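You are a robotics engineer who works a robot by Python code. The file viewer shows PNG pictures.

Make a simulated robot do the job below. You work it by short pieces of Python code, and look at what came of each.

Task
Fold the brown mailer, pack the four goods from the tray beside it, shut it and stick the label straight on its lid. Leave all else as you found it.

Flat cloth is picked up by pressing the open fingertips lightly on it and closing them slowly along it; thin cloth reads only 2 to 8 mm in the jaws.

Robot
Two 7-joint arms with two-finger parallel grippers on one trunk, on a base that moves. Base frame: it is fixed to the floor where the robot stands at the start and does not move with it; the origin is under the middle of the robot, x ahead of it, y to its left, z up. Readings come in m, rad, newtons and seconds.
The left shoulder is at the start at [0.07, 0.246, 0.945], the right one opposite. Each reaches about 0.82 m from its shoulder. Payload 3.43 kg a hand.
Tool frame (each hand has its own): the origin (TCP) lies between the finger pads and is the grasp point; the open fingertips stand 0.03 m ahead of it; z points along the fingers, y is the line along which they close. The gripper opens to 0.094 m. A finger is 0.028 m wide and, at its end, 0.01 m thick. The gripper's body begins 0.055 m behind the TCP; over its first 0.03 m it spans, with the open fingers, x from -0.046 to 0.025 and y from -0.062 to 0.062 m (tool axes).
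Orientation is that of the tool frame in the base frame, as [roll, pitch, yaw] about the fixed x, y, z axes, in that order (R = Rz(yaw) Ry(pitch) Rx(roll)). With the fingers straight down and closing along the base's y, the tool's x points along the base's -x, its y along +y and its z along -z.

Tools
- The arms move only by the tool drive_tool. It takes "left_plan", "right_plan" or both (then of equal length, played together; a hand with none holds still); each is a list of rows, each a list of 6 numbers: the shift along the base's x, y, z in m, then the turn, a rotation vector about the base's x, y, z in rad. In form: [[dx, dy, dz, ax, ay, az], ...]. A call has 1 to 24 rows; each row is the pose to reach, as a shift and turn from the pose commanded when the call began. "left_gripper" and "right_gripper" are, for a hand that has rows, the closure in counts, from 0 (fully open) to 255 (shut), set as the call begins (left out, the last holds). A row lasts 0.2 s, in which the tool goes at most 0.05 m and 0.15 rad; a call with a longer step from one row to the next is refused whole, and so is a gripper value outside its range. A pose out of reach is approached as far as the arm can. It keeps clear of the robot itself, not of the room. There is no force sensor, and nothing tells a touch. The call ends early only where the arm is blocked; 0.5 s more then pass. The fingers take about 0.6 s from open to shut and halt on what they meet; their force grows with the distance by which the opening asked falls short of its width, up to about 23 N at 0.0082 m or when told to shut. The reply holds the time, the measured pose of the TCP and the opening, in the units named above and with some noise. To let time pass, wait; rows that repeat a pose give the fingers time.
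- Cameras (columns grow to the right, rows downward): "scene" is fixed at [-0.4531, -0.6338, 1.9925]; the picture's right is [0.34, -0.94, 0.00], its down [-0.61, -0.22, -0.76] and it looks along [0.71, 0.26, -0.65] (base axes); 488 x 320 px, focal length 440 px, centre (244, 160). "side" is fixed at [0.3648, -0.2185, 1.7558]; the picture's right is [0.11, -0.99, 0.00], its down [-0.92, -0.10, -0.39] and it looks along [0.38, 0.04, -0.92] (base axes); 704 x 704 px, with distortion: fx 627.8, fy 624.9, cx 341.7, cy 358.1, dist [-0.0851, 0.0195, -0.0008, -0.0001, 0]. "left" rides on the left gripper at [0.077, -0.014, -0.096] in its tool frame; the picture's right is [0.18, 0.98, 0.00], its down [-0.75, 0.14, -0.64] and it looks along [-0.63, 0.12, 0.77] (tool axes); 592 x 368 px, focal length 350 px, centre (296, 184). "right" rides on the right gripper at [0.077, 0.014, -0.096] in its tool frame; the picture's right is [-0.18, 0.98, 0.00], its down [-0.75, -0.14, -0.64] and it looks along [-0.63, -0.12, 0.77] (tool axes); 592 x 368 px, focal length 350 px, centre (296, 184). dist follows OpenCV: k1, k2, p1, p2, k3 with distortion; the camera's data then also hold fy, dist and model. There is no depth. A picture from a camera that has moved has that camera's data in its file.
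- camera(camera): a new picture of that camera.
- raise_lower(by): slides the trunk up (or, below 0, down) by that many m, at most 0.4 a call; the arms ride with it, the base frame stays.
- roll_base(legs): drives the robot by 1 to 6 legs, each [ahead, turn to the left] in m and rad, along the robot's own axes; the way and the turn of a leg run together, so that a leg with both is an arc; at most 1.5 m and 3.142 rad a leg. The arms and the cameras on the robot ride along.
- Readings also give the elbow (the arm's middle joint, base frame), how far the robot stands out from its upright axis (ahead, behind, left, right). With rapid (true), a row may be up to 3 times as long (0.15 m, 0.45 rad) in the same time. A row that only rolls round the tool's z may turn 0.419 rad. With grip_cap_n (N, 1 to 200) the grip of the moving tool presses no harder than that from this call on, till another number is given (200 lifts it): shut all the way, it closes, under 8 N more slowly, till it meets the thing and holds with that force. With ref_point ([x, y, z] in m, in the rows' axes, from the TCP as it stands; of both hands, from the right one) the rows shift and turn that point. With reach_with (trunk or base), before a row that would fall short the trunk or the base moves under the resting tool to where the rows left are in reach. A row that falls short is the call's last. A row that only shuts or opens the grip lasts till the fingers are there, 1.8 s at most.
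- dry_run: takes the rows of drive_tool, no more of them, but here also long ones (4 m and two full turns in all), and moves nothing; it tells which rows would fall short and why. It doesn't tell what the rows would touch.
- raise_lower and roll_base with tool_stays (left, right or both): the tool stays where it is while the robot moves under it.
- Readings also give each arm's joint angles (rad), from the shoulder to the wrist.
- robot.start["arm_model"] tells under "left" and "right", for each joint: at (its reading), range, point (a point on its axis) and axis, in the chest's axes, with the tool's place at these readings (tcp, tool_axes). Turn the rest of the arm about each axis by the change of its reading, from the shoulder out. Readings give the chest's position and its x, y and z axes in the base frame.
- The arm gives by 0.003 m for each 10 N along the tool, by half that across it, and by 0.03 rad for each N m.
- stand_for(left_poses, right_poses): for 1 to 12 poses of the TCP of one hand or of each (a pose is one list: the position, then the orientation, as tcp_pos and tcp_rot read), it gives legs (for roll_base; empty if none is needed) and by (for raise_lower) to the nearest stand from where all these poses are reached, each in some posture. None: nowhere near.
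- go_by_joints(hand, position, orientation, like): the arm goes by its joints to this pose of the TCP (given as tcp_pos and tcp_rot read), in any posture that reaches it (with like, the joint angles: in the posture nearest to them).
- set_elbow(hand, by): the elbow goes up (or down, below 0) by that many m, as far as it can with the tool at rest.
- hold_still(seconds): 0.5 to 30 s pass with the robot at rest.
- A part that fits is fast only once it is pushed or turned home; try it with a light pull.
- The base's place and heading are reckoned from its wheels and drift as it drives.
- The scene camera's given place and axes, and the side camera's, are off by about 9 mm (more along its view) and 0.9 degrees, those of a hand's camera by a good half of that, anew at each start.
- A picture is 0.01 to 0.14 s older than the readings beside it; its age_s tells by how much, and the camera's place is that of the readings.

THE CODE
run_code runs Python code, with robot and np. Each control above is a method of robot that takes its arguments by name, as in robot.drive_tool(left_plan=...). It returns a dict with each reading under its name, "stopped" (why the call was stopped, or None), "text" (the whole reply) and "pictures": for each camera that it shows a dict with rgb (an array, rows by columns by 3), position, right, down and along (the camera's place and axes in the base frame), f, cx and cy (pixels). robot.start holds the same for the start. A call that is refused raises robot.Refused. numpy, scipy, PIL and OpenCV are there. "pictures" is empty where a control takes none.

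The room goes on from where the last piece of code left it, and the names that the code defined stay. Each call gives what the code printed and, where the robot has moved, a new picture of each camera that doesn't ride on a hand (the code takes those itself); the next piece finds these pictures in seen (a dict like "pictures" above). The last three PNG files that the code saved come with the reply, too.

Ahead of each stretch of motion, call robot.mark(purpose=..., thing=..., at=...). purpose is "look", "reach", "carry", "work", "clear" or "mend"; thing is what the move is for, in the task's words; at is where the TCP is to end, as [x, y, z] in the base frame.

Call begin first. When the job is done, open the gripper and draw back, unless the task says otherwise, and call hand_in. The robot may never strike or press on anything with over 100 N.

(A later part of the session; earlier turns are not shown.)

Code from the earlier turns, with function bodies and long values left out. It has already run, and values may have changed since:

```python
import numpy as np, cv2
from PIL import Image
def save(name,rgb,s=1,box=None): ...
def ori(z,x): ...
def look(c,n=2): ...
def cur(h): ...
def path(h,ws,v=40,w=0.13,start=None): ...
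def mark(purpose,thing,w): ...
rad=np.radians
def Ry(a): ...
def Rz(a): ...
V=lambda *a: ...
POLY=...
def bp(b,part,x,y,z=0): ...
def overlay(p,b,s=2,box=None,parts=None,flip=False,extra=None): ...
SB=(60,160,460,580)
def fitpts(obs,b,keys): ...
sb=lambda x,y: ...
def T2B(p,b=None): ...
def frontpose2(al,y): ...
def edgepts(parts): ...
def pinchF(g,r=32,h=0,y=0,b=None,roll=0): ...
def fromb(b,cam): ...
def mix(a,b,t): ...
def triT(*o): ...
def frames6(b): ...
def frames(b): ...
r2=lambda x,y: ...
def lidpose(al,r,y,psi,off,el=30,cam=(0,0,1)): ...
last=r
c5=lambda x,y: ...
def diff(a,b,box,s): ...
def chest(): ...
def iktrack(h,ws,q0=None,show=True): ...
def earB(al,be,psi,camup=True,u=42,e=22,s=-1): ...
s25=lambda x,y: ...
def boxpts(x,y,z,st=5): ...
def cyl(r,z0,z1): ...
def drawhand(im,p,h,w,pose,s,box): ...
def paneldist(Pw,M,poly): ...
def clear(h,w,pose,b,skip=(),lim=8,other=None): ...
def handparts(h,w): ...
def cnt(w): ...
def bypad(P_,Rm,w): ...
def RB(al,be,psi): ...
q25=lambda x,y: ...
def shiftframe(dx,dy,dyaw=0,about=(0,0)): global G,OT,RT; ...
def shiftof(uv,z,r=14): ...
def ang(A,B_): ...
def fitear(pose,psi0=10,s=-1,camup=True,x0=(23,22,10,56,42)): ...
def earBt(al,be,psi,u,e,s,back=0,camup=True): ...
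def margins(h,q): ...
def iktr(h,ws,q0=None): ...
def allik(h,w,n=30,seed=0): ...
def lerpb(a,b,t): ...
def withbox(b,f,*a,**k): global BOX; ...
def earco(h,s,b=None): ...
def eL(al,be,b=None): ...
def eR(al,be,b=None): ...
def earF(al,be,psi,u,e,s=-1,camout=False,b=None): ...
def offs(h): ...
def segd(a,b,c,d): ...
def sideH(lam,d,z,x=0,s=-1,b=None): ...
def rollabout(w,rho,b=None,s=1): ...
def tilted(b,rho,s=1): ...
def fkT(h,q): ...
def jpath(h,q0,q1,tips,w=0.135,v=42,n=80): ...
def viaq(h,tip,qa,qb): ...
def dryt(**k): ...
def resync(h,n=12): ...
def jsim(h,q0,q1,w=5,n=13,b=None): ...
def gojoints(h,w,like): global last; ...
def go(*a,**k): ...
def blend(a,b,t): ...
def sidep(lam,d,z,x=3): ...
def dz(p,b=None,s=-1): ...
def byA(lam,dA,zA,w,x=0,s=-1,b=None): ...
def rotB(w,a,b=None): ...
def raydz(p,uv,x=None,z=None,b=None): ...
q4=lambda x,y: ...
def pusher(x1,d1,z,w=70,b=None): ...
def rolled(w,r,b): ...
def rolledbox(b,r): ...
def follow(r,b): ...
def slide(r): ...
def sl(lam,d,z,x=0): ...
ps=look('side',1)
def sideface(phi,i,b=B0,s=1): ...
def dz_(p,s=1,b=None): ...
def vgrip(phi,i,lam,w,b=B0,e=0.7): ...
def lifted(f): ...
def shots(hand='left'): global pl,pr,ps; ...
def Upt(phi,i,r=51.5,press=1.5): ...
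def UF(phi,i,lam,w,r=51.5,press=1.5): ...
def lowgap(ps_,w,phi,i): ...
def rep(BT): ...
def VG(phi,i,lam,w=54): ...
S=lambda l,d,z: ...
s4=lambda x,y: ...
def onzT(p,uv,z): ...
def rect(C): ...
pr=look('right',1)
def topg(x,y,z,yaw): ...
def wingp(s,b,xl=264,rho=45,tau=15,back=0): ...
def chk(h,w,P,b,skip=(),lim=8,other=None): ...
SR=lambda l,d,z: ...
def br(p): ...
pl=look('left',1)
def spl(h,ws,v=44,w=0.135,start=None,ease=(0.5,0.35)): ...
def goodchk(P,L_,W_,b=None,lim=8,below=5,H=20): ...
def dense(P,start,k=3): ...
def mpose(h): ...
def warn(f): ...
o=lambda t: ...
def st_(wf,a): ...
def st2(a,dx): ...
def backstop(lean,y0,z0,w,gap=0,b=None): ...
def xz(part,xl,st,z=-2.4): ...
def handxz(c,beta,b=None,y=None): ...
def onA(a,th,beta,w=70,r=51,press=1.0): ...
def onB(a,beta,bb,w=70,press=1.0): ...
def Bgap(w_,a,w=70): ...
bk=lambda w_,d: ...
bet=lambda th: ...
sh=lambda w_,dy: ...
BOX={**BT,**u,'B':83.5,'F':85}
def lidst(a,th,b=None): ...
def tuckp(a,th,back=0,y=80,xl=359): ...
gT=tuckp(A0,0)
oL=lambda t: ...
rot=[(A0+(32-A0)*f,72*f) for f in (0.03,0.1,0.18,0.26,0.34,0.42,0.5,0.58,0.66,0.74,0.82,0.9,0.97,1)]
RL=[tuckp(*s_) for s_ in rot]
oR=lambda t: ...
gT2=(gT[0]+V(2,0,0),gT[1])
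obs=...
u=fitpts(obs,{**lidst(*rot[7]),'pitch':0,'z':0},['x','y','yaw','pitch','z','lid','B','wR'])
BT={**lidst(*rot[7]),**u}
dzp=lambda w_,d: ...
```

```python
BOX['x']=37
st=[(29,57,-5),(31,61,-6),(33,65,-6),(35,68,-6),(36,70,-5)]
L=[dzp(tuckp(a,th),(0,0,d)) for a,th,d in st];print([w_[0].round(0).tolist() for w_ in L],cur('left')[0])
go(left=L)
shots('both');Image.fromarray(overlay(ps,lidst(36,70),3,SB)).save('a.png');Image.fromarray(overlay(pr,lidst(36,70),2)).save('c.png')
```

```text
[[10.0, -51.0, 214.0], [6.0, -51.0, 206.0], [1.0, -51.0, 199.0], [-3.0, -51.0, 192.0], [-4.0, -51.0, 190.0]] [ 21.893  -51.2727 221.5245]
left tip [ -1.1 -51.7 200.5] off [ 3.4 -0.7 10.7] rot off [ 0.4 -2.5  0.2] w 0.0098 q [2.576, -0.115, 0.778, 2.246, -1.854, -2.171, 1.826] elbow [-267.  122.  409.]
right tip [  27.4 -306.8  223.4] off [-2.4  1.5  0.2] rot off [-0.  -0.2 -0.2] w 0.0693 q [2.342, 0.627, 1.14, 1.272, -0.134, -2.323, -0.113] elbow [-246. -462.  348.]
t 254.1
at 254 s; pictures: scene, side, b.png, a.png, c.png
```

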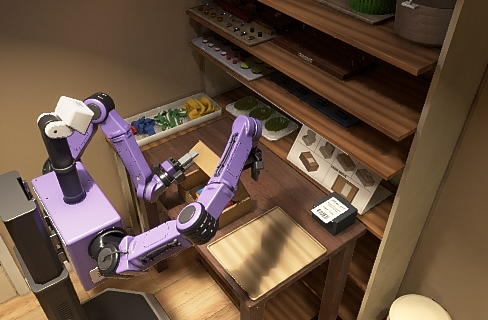

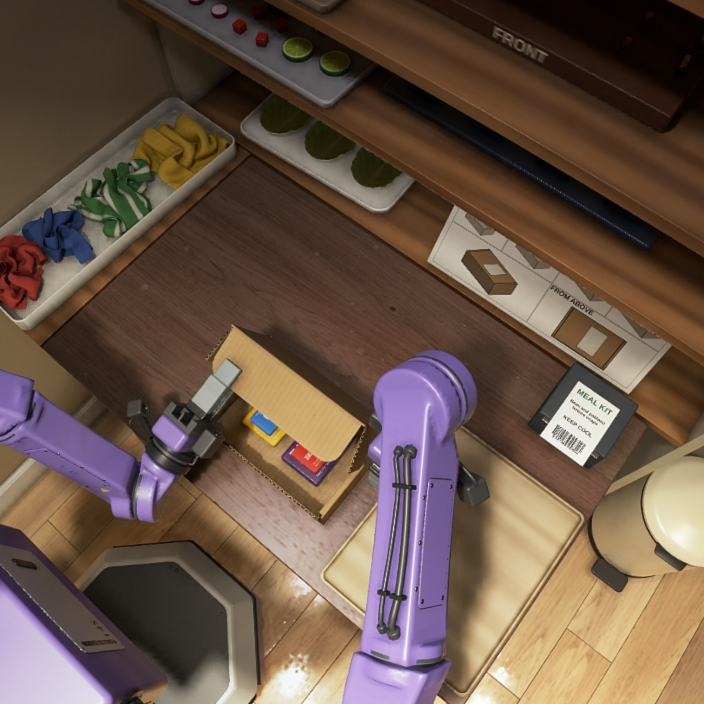

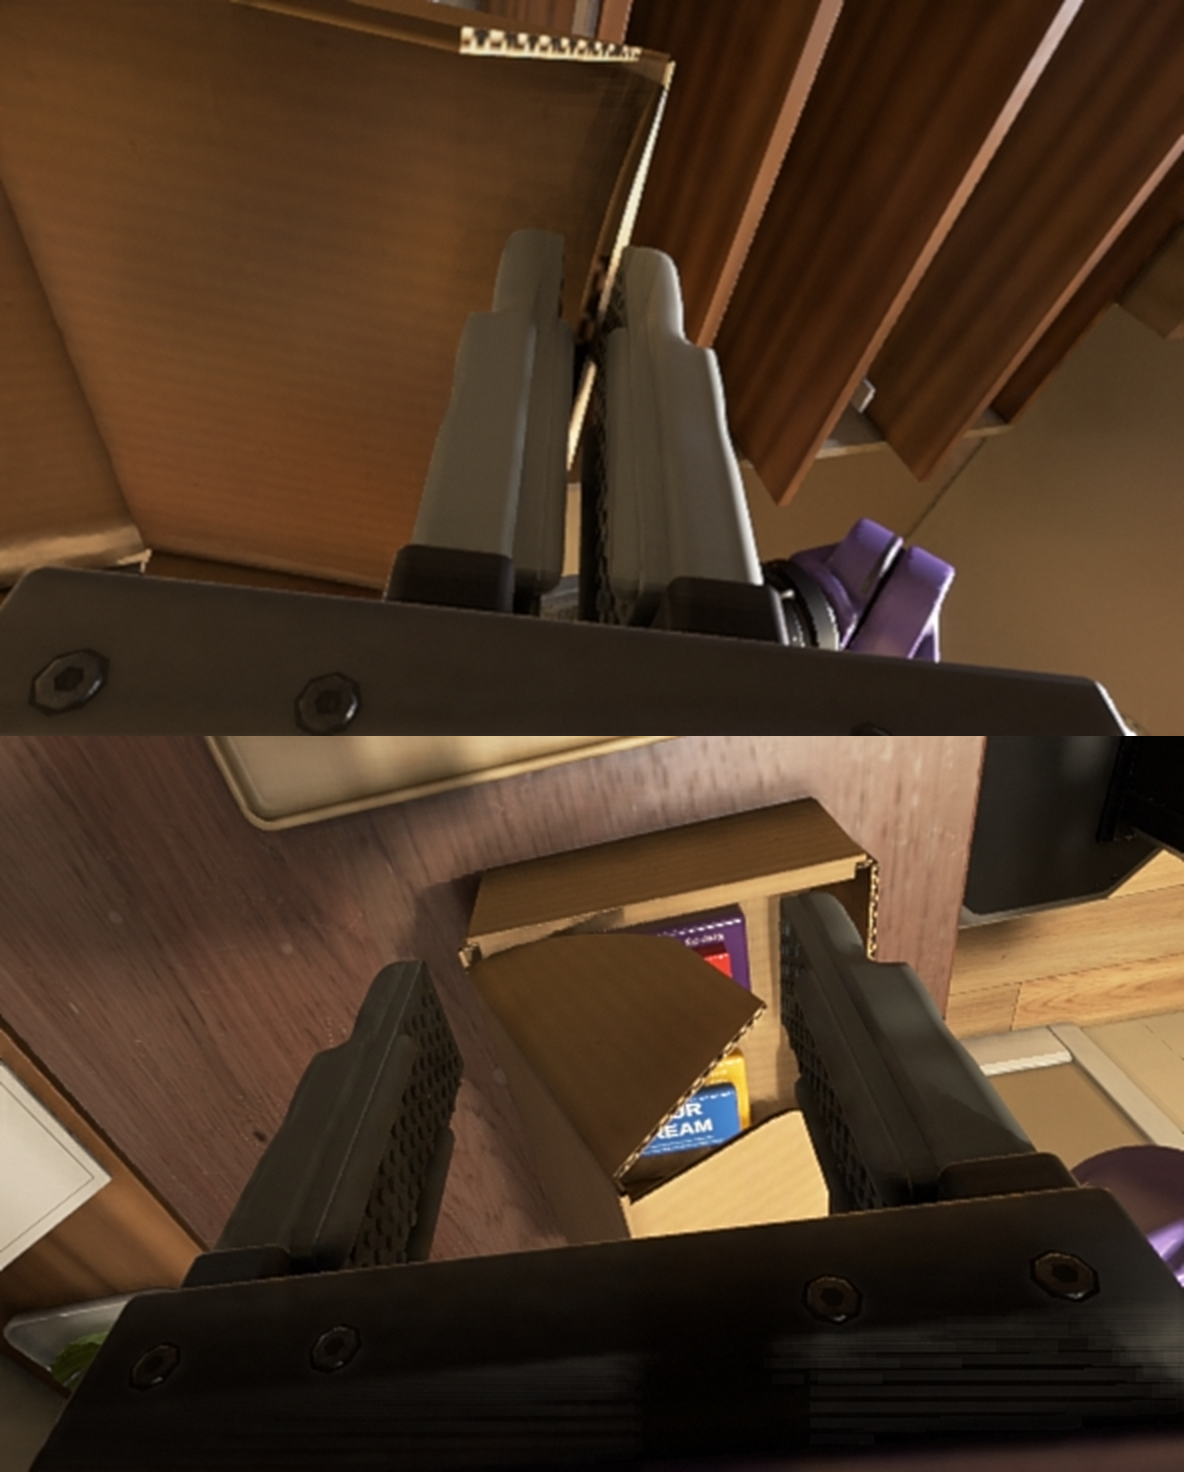

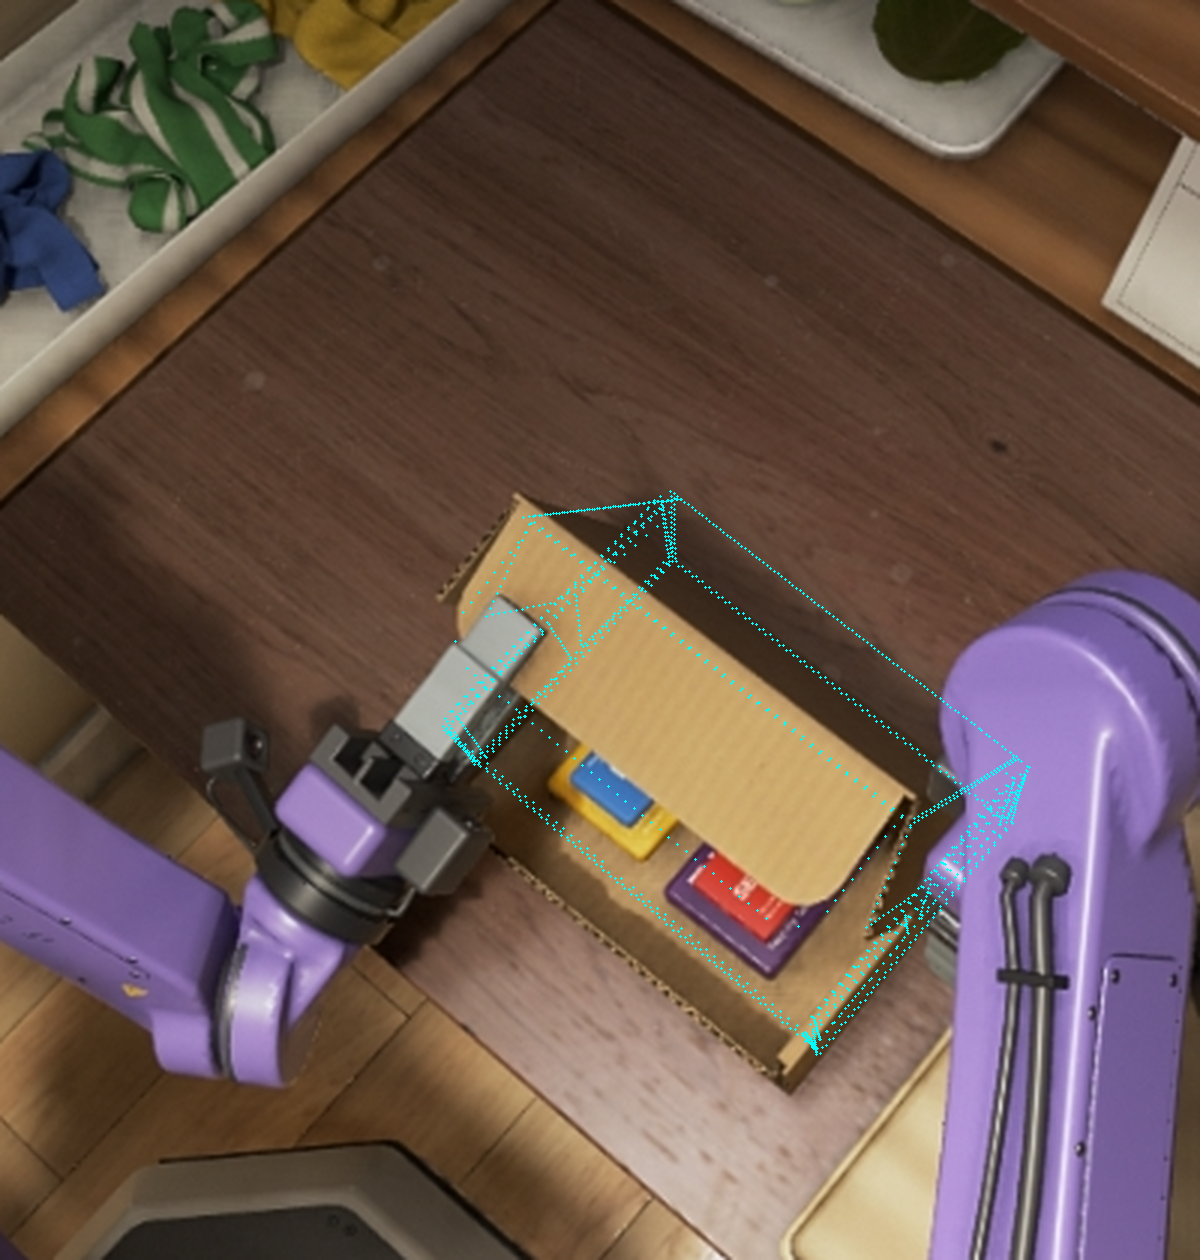

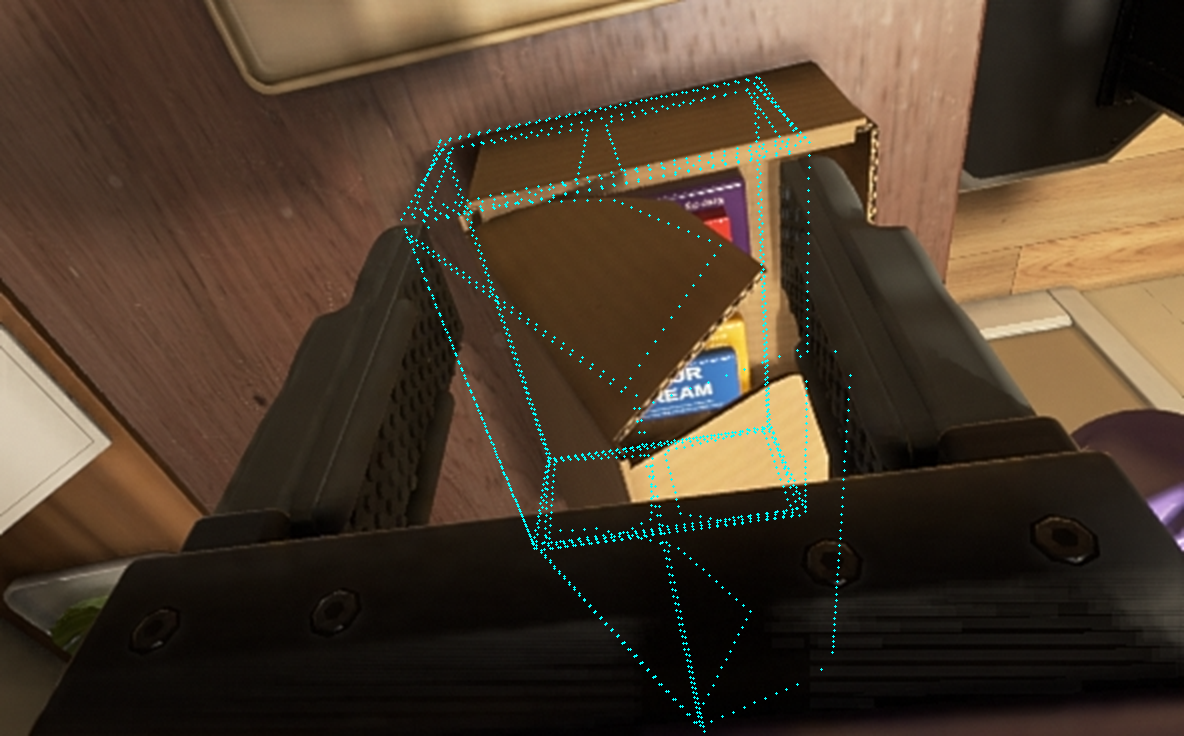

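```python
obs=[(pr,r2(812,61),'oR',(-83,-125.5,-2.4)),(pr,r2(866,119),'oR',(-83.5,-204.5,-2.4)),(pr,r2(484,134),'oR',(82,-125.5,-2.4)),(pr,r2(764,268),'wR',(288,-183,-2.4)),(pr,r2(670,202),'wR',(228,-183,-2.4)),(pr,r2(616,443),'wR',(313,-117,-2.4)),(pr,r2(465,229),'lid',(159.5,-117,-2.4)),(pr,r2(801,375),'tuck',(385,-104,-2.4)),
(pl,r2(150,551),'lid',(159.5,-115.5,0)),(pl,r2(460,40),'wL',(288,183,-1.2)),(pl,r2(674,60),'lid',(319,116,-2.4)),
(ps,sb(517,493),'lid',(319,116,-2.4)),(ps,sb(914,797),'lid',(319,-116,-2.4)),(ps,sb(440,598),'wL',(288,183,-1.2)),(ps,sb(868,937),'wR',(288,-183,-1.2))]
u=fitpts(obs,{**lidst(26,65),'pitch':0,'z':0,'x':10},['x','y','yaw','pitch','z','lid','B','wR','wL','tuck']);print(u)
BT={**lidst(26,65),**u}
for k,s in(('wL',1),('wR',-1)):
    print(k,[T2B(bp(BT,k,*xy,-2.4),BT).round(0).tolist() for xy in POLY[k][1:5]])
pc=look('scene',1)
save('a.png',pc['rgb'],9,(165,130,265,230));save('b.png',br(pr),6,(215,60,345,130));save('c.png',ps['rgb'],9,(190,315,280,400))
```

```text
res [-1.3  0.3 -0.   0.5  1.7  0.1 -1.3  0.2 -1.4 -0.1  1.6 -5.7 -1.6 -0.6  2.6 -4.1 -0.3 -3.   4.1  0.2 -1.6 -4.7 -0.4  0.   1.1  1.1  1.1  0.8 -1.2 -0.3]
{'x': 9.52, 'y': -129.56, 'yaw': 0.37, 'pitch': 1.26, 'z': -1.56, 'lid': 28.48, 'B': 83.45, 'wR': 79.6, 'wL': 78.01, 'tuck': 98.45}
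wL [[68.0, 121.0, 76.0], [45.0, 125.0, 82.0], [25.0, 128.0, 95.0], [1.0, 131.0, 114.0]]
wR [[68.0, -120.0, 76.0], [45.0, -124.0, 82.0], [25.0, -126.0, 95.0], [0.0, -129.0, 114.0]]
at 254 s; pictures: a.png, b.png, c.png
```

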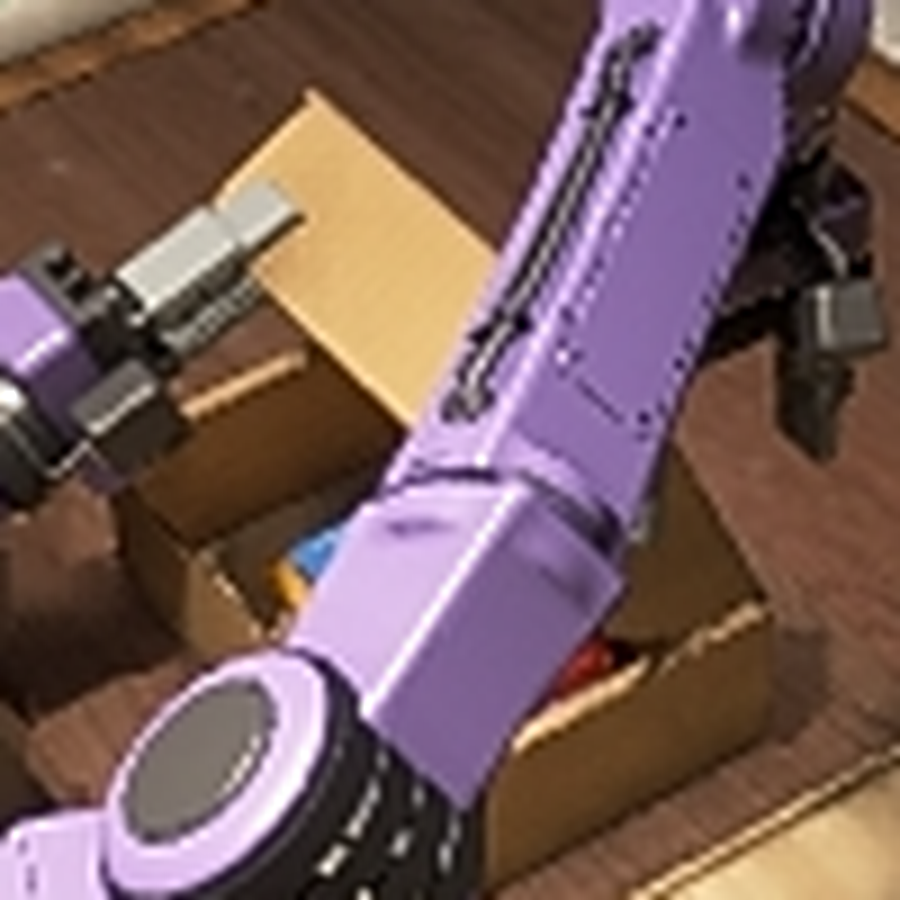

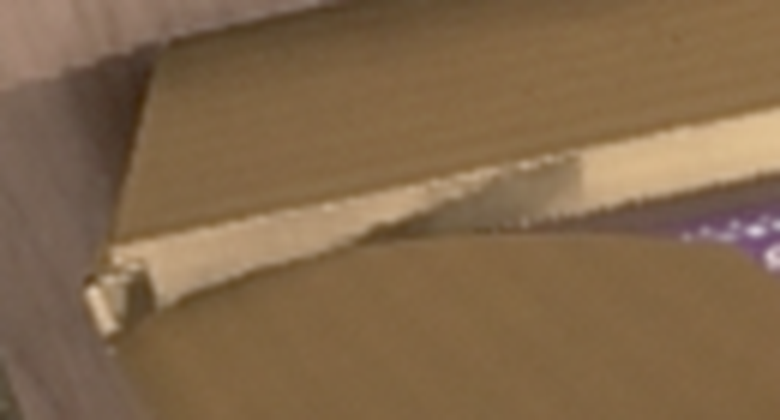

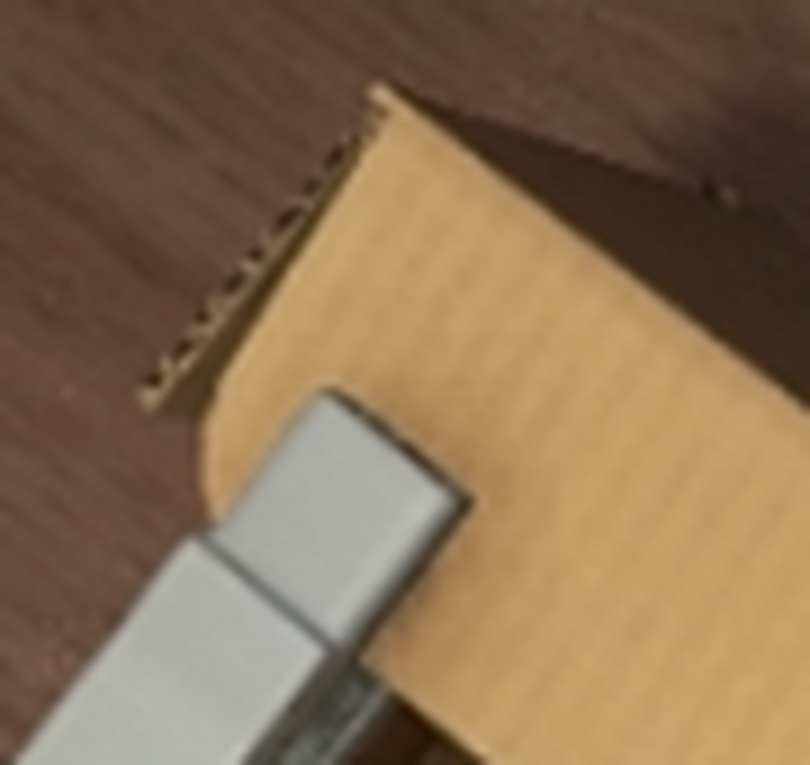

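```python
BOX={**BT,'pitch':0,'z':0,'x':9.5,'y':-130.5,'yaw':0.3}
def lidst(a,th,wa=None,b=None):
    b=b or BOX;wa=wa or np.interp(a,[15,29,45],[76,83,86]);return {**b,'lid':a+90-b['B'],'tuck':th,'wL':wa,'wR':wa}
def cornerR(a,back=0,w=54,rho=48,xl=262,lean=60,wa=93,b=None):
    st=lidst(a,50,wa,b);M=frames(st)['lid'];n=-M[:3,2];y=M[:3,1];A=bp(st,'wR',xl,-115.5-rho,-2.4)
    bd=n*np.cos(rad(lean))-y*np.sin(rad(lean));u=n*np.sin(rad(lean))+y*np.cos(rad(lean))
    return (A+u*(w/2+1.5)+bd*back,ori(-bd,-M[:3,0]))
def pushL(a,wa=93,rho=45,xl=262,lean=32,out=0,b=None):
    st=lidst(a,50,wa,b);A=bp(st,'wL',xl,115.5+rho,-2.4);Rm=Rz(st['yaw'])@ori((0,-np.sin(rad(lean)),-np.cos(rad(lean))),(0,np.cos(rad(lean)),-np.sin(rad(lean))))
    return (A+Rm[:,0]*13.5+V(0,out,0),Rm)
Rc=cur('right');pre=cornerR(21,back=30);oR=lambda t:blend(Rc,pre,t)[1]
PR=spl('right',[(V(35,-320,195),oR(.5)),pre]);print(len(PR),pre[0])
seqa=(21,26,32,38,44,49,53)
E,Q,EL,_=iktr('right',PR+[cornerR(a) for a in seqa]+[cornerR(53,back=40)]);print(E.max(),Q[len(PR)-1].round(2),Q[-2].round(2),np.abs(np.diff(Q,axis=0)).max(0).round(2),EL[-2].round(0))
chk('right',54,dense(PR,Rc),lidst(22,96,79),lim=12)
for a in (21,38,53): print(a,cornerR(a)[0].round(0),clear('right',54,cornerR(a),lidst(a,50,93),skip=('wR','lid'),lim=12),pushL(a)[0].round(0),clear('left',4,pushL(a),lidst(a,50,93),skip=('wL',),lim=12))
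print(cur('left')[0],mpose('left')[0],tuckp(22,96)[0],np.degrees(np.arcsin(mpose('left')[1][2,2])))
```

```text
13 [  55.6175 -256.1772  169.4997]
0.00021196744904105388 [ 1.62  0.58  1.55  0.67  0.91 -2.6  -0.86] [ 1.61  0.96  1.59  1.39  0.16 -1.81 -1.77] [0.07 0.08 0.05 0.21 0.19 0.27 0.2 ] [-244. -536.  190.]
21 [  41. -230.  164.] [] [ 20.  -5. 149.] []
38 [  18. -230.  143.] [] [  0.  -5. 123.] []
53 [   4. -230.  120.] ['f+/oR 10', 'f+/sR 7', 'f+/iR 8'] [-10.  -5.  95.] []
[ -4.4897 -51.0785 189.8081] [ -1.0781 -51.7327 200.4657] [  3.9681 -50.5279 205.8946] 18.49439762302157
at 254 s; pictures: none, as the robot has not moved
```

```python
import inspect
print(BOX)
shots('both')
```

```text
{'x': 9.5, 'y': -130.5, 'yaw': 0.3, 'F': 85, 'B': 83.45, 'lid': 28.48, 'tuck': 98.45, 'eFL': 90, 'eFR': 90, 'eBL': 90, 'eBR': 90, 'wL': 78.01, 'wR': 79.6, 'oL': 90, 'oR': 90, 'iL': 180, 'iR': 180, 'z': 0, 'roll': 0, 'pitch': 0}
at 254 s; pictures: a.png, b.png
```

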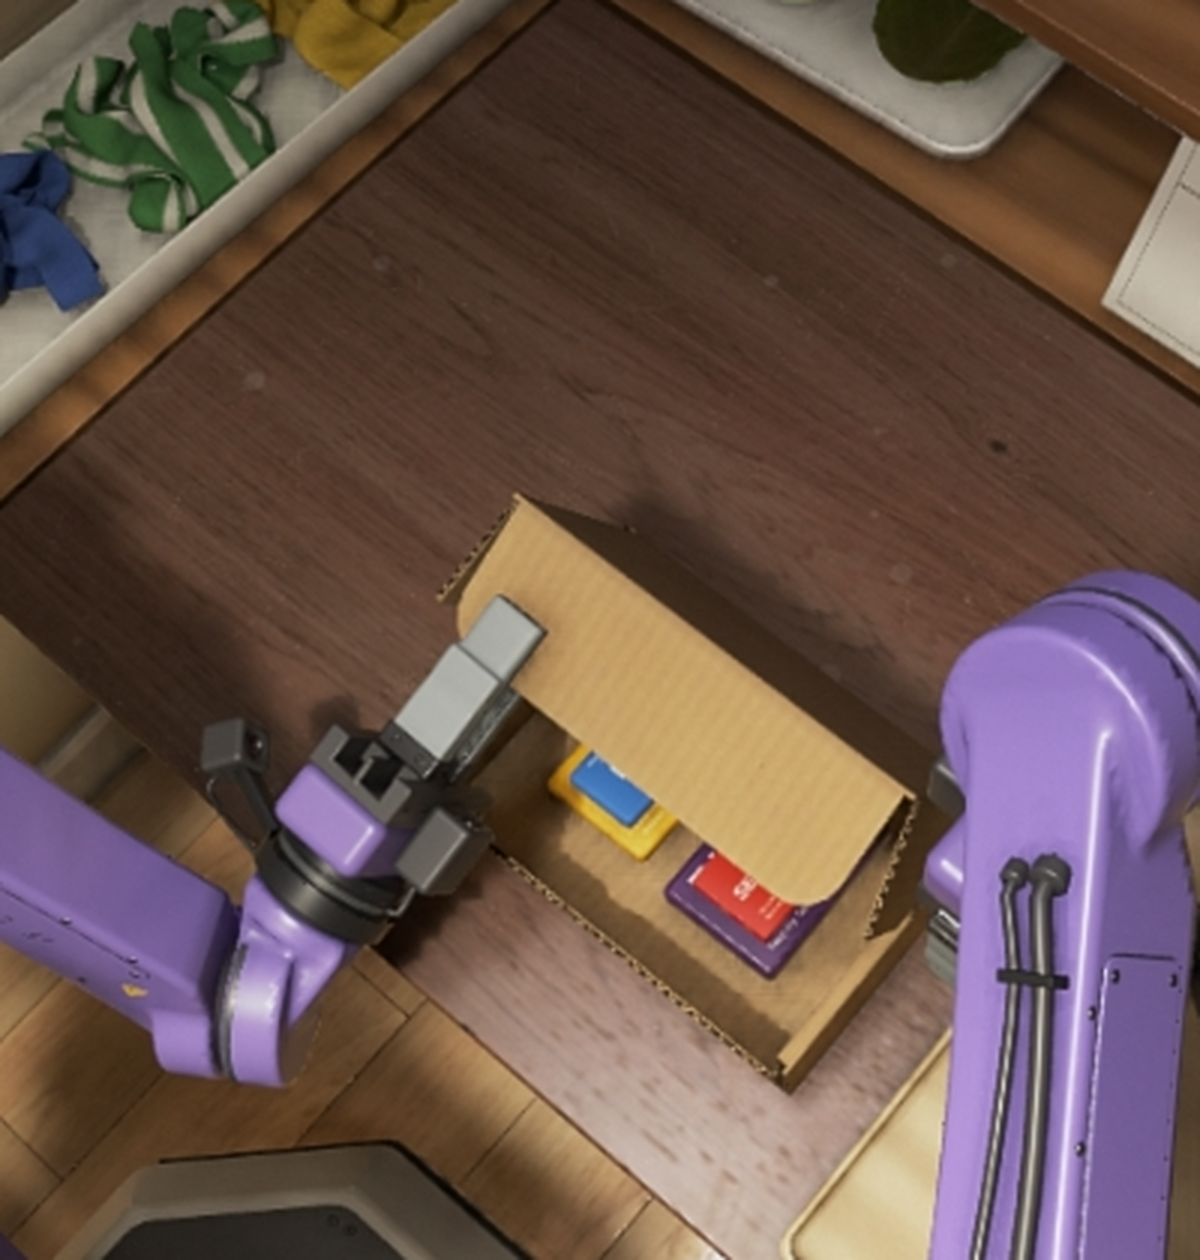

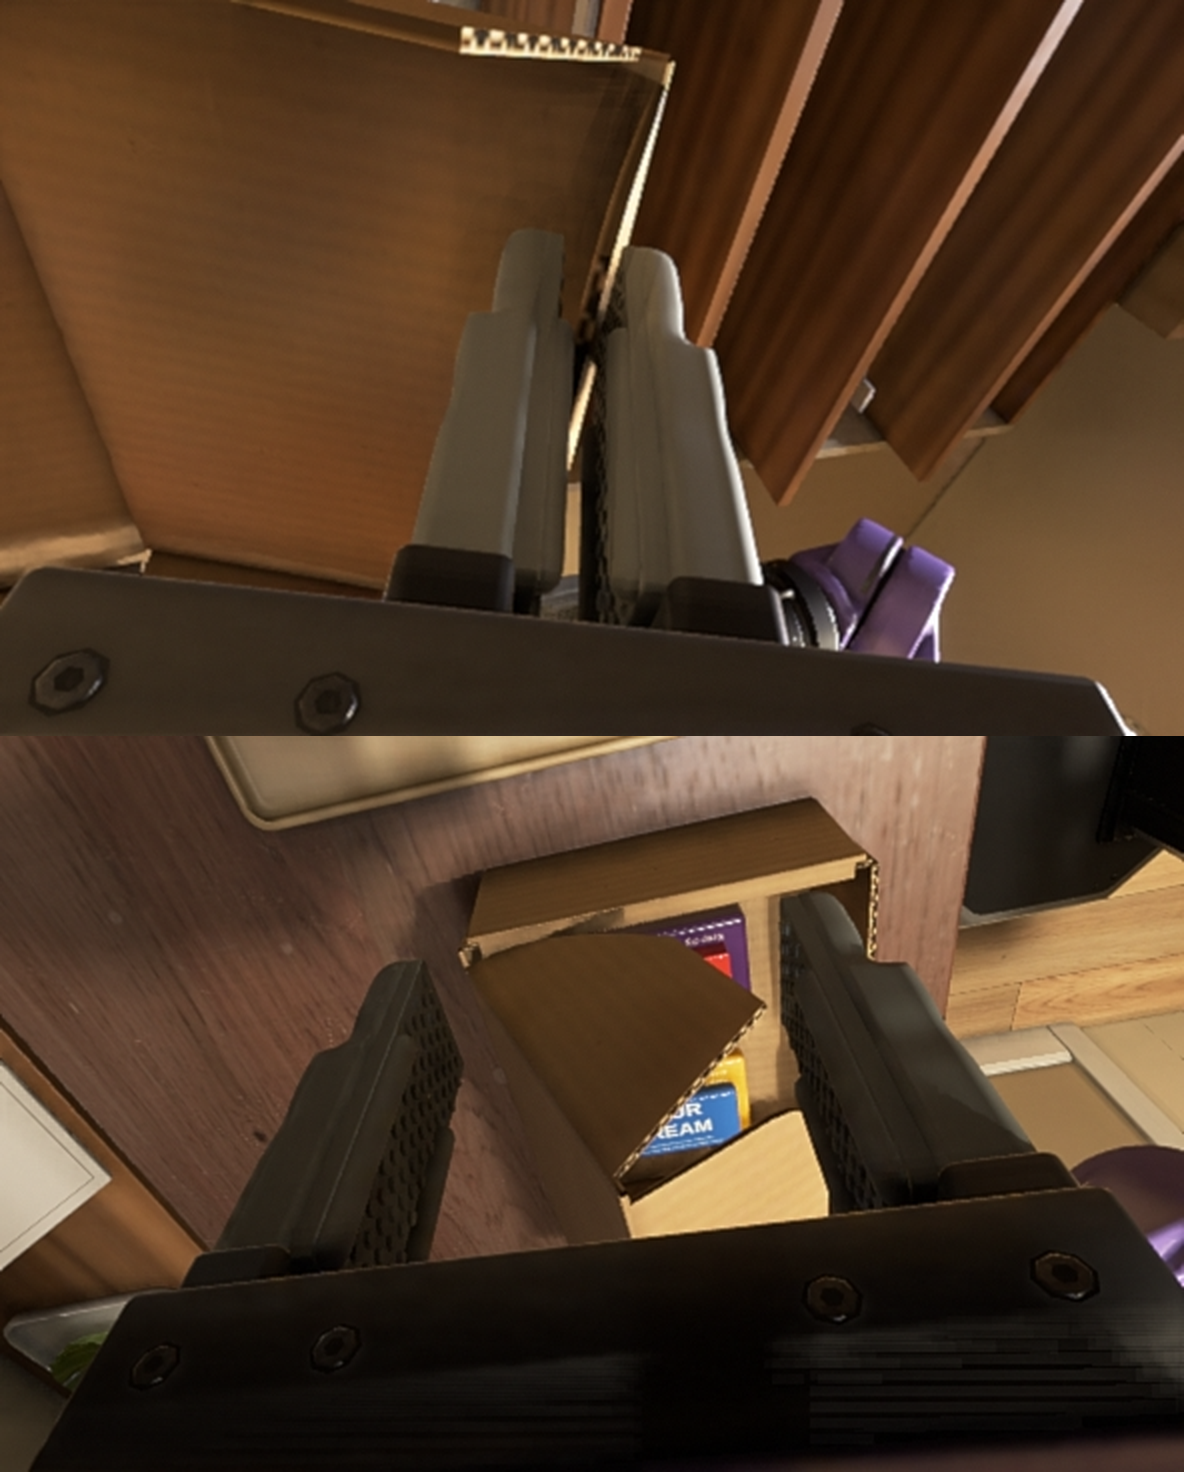

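```python
np.set_printoptions(precision=2,suppress=True,linewidth=160)
for k in ['lid','wL','wR','tuck']: print(k,np.array(POLY[k]).tolist())
print(cur('left')[0],cur('left')[1].round(2),mpose('left')[0]);print(tuckp(21,96),tuckp(22,96)[0])
for w in PR: print(w[0].round(0),w[1][:,2].round(2),w[1][:,0].round(2))
```

```text
lid [[159.5, 115.5], [319.0, 115.5], [319.0, -115.5], [159.5, -115.5]]
wL [[162.0, 115.5], [166.0, 135.0], [181.0, 154.0], [201.0, 168.0], [228.0, 183.0], [288.0, 183.0], [313.0, 115.5]]
wR [[162.0, -115.5], [166.0, -135.0], [181.0, -154.0], [201.0, -168.0], [228.0, -183.0], [288.0, -183.0], [313.0, -115.5]]
tuck [[319, 110], [372, 110], [385, 104], [391, 91], [391, -91], [385, -104], [372, -110], [319, -110]]
[ -4.49 -51.08 189.81] [[ 0.01 -0.28  0.96]
 [ 1.    0.   -0.01]
 [-0.    0.96  0.28]] [ -1.08 -51.73 200.47]
(array([  6.24, -50.52, 207.53]), array([[-0.01, -0.45,  0.89],
       [ 1.  , -0.  ,  0.  ],
       [ 0.  ,  0.89,  0.45]])) [  3.97 -50.53 205.89]
[  30. -311.  221.] [-0.04  0.06 -1.  ] [ 0.02 -1.   -0.06]
[  30. -315.  216.] [-0.05  0.18 -0.98] [ 0.07 -0.98 -0.18]
[  31. -318.  211.] [-0.07  0.29 -0.95] [ 0.12 -0.95 -0.3 ]
[  32. -319.  206.] [-0.1   0.4  -0.91] [ 0.17 -0.9  -0.41]
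[  33. -320.  202.] [-0.13  0.5  -0.86] [ 0.22 -0.83 -0.52]
[  34. -320.  197.] [-0.17  0.59 -0.79] [ 0.26 -0.75 -0.61]
[  36. -319.  192.] [-0.21  0.67 -0.71] [ 0.29 -0.65 -0.7 ]
[  38. -314.  188.] [-0.26  0.74 -0.62] [ 0.32 -0.55 -0.77]
[  41. -305.  184.] [-0.3   0.79 -0.53] [ 0.34 -0.43 -0.84]
[  45. -293.  179.] [-0.35  0.83 -0.43] [ 0.35 -0.31 -0.88]
[  49. -278.  175.] [-0.4   0.86 -0.32] [ 0.36 -0.18 -0.92]
[  54. -262.  171.] [-0.45  0.86 -0.22] [ 0.36 -0.04 -0.93]
[  56. -256.  169.] [-0.47  0.86 -0.18] [ 0.36  0.   -0.93]
at 254 s; pictures: none, as the robot has not moved
```

```python
wl=tuckp(21,87);print(wl[0],wl[1][:,2])
PL=[blend(cur('left'),wl,t) for t in (0.3,0.7,1)]
mark('reach','right wing of the mailer lid',PR[-1])
go(left=PL,right=PR,rg=cnt(54))
shots('both')
Image.fromarray(overlay(pr,lidst(21,90,79),2,parts=['lid','wR','tuck'])).save('c.png')
```

```text
[  3.83 -50.53 213.33] [0.95 0.   0.31]
left tip [  3.6 -50.7 213.9] off [-0.2 -0.2  0.5] rot off [ 0.3 -0.1 -0.1] w 0.0066 q [2.609, -0.086, 0.792, 2.238, -1.876, -2.108, 1.752] elbow [-273.  132.  415.]
right tip [  53.3 -256.8  168.8] off [-2.4 -0.6 -0.7] rot off [-0.  -0.3  0.1] w 0.0538 q [1.637, 0.592, 1.52, 0.689, 0.911, -2.583, -0.883] elbow [-179. -450.  196.]
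t 257.3
at 257 s; pictures: scene, side, a.png, b.png, c.png
```

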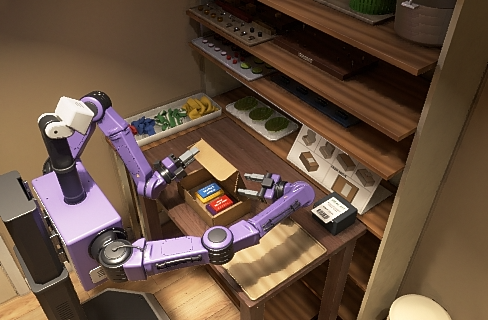

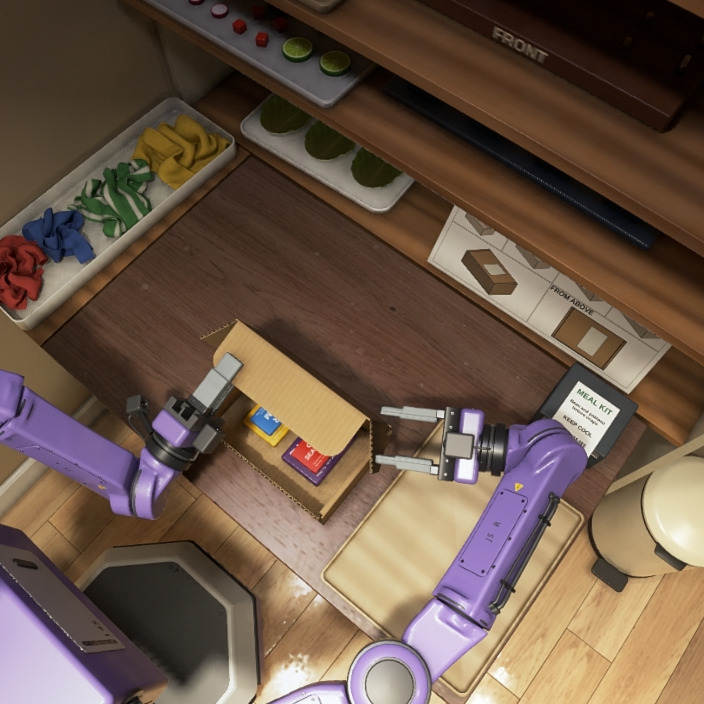

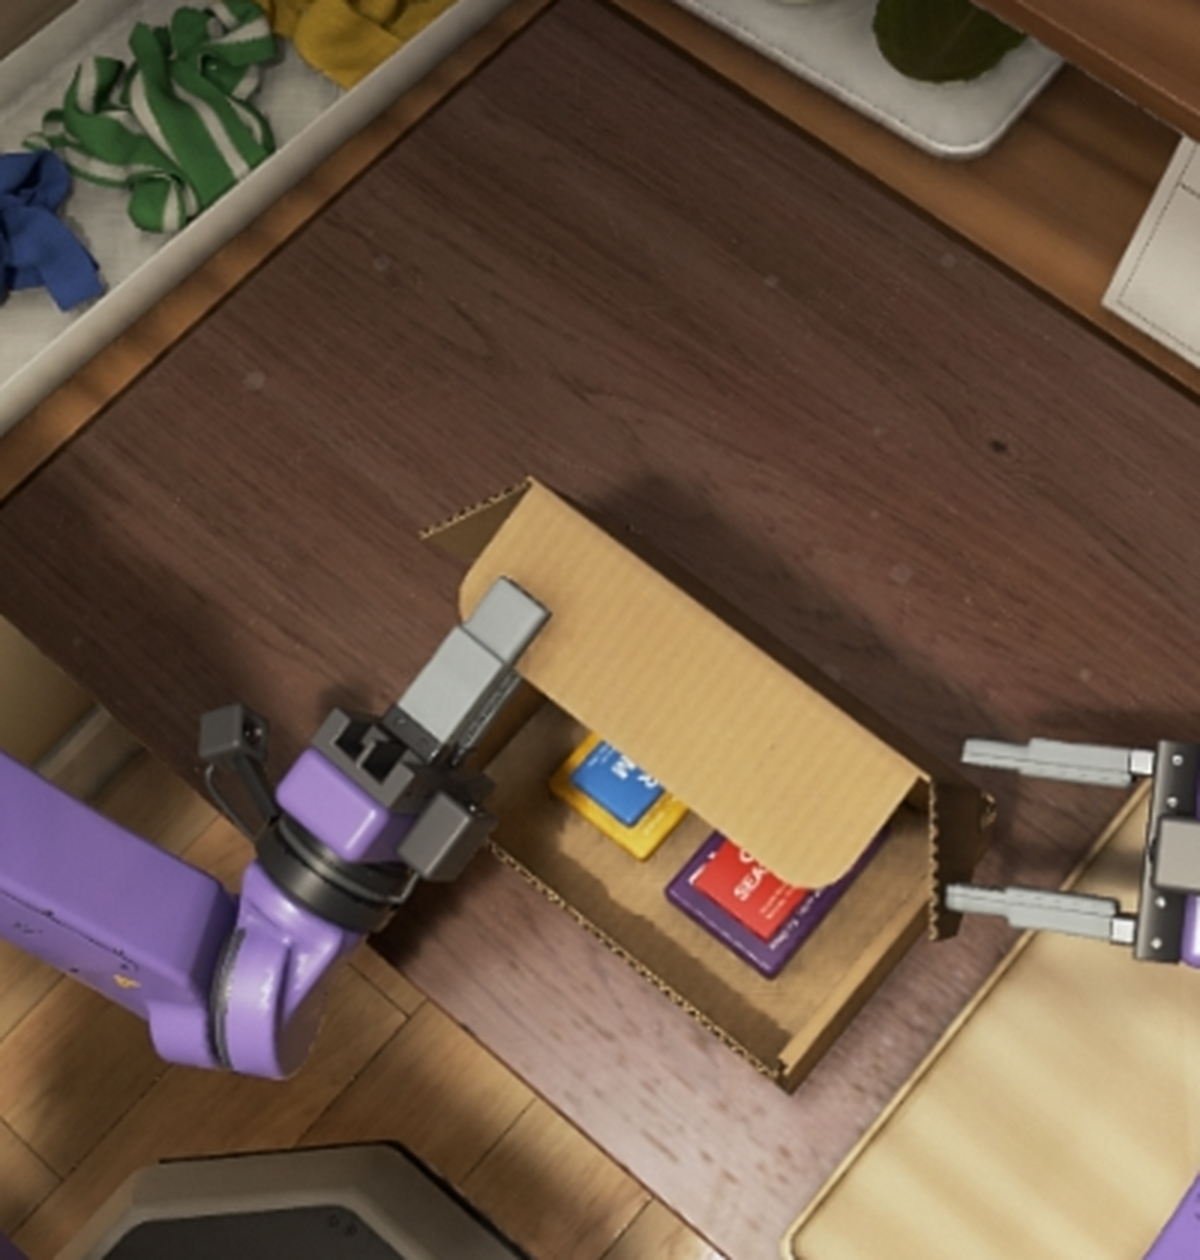

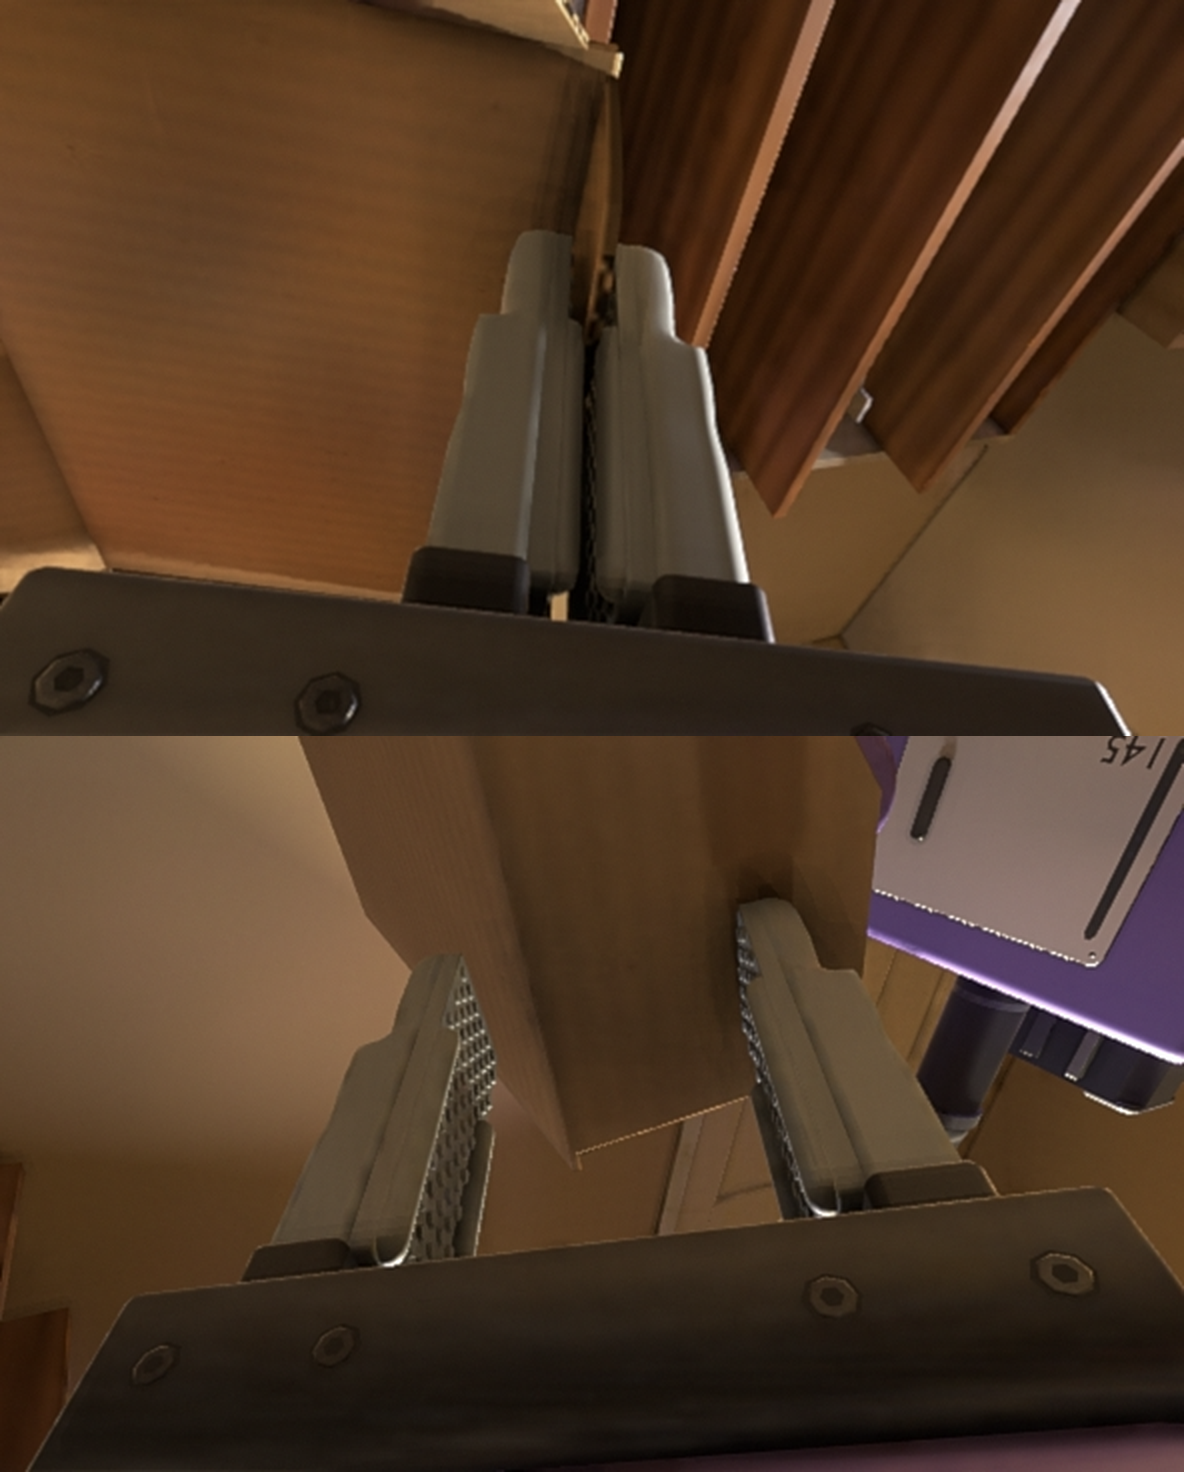

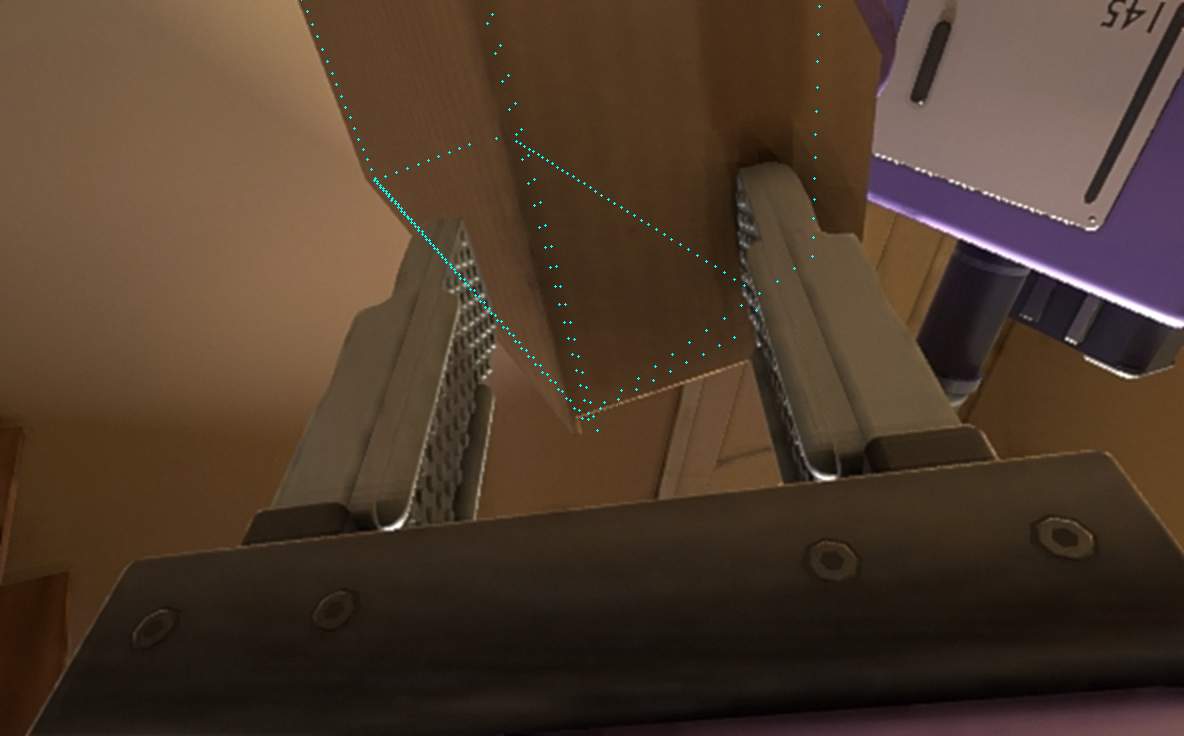

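```python
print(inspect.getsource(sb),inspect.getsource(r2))
obs=[(ps,sb(422,535),'wL',(288,183)),(ps,sb(532,480),'lid',(319,115.5)),(ps,sb(922,773),'lid',(319,-115.5)),(ps,sb(932,940),'wR',(288,-183)),
 (pr,V(578,432)/2,'lid',(319,-115.5)),(pr,V(367,180)/2,'lid',(319,115.5))]
st=lidst(21,87,60)
f=fitpts(obs,st,['lid','wL','wR']);print(f,'a',f['lid']-90+st['B'])
f2=fitpts(obs,st,['lid','wL','wR','y','yaw']);print(f2)
st={**st,**f}
Image.fromarray(overlay(ps,st,3,SB)).save('a.png')
Image.fromarray(np.concatenate([overlay(pl,st,2,parts=['lid','wL','tuck']),overlay(pr,st,2,parts=['lid','wR','tuck'])])).save('b.png')
psc=look('scene',1);save('c.png',psc['rgb'],8,(160,120,300,240))
```

```text
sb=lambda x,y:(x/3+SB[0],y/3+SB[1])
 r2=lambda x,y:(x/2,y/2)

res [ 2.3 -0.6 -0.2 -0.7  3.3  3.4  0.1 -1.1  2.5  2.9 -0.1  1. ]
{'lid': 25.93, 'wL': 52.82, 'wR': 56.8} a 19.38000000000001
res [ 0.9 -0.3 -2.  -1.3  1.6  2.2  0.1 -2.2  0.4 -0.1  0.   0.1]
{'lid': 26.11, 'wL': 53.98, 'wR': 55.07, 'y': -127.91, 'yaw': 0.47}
at 257 s; pictures: a.png, b.png, c.png
```

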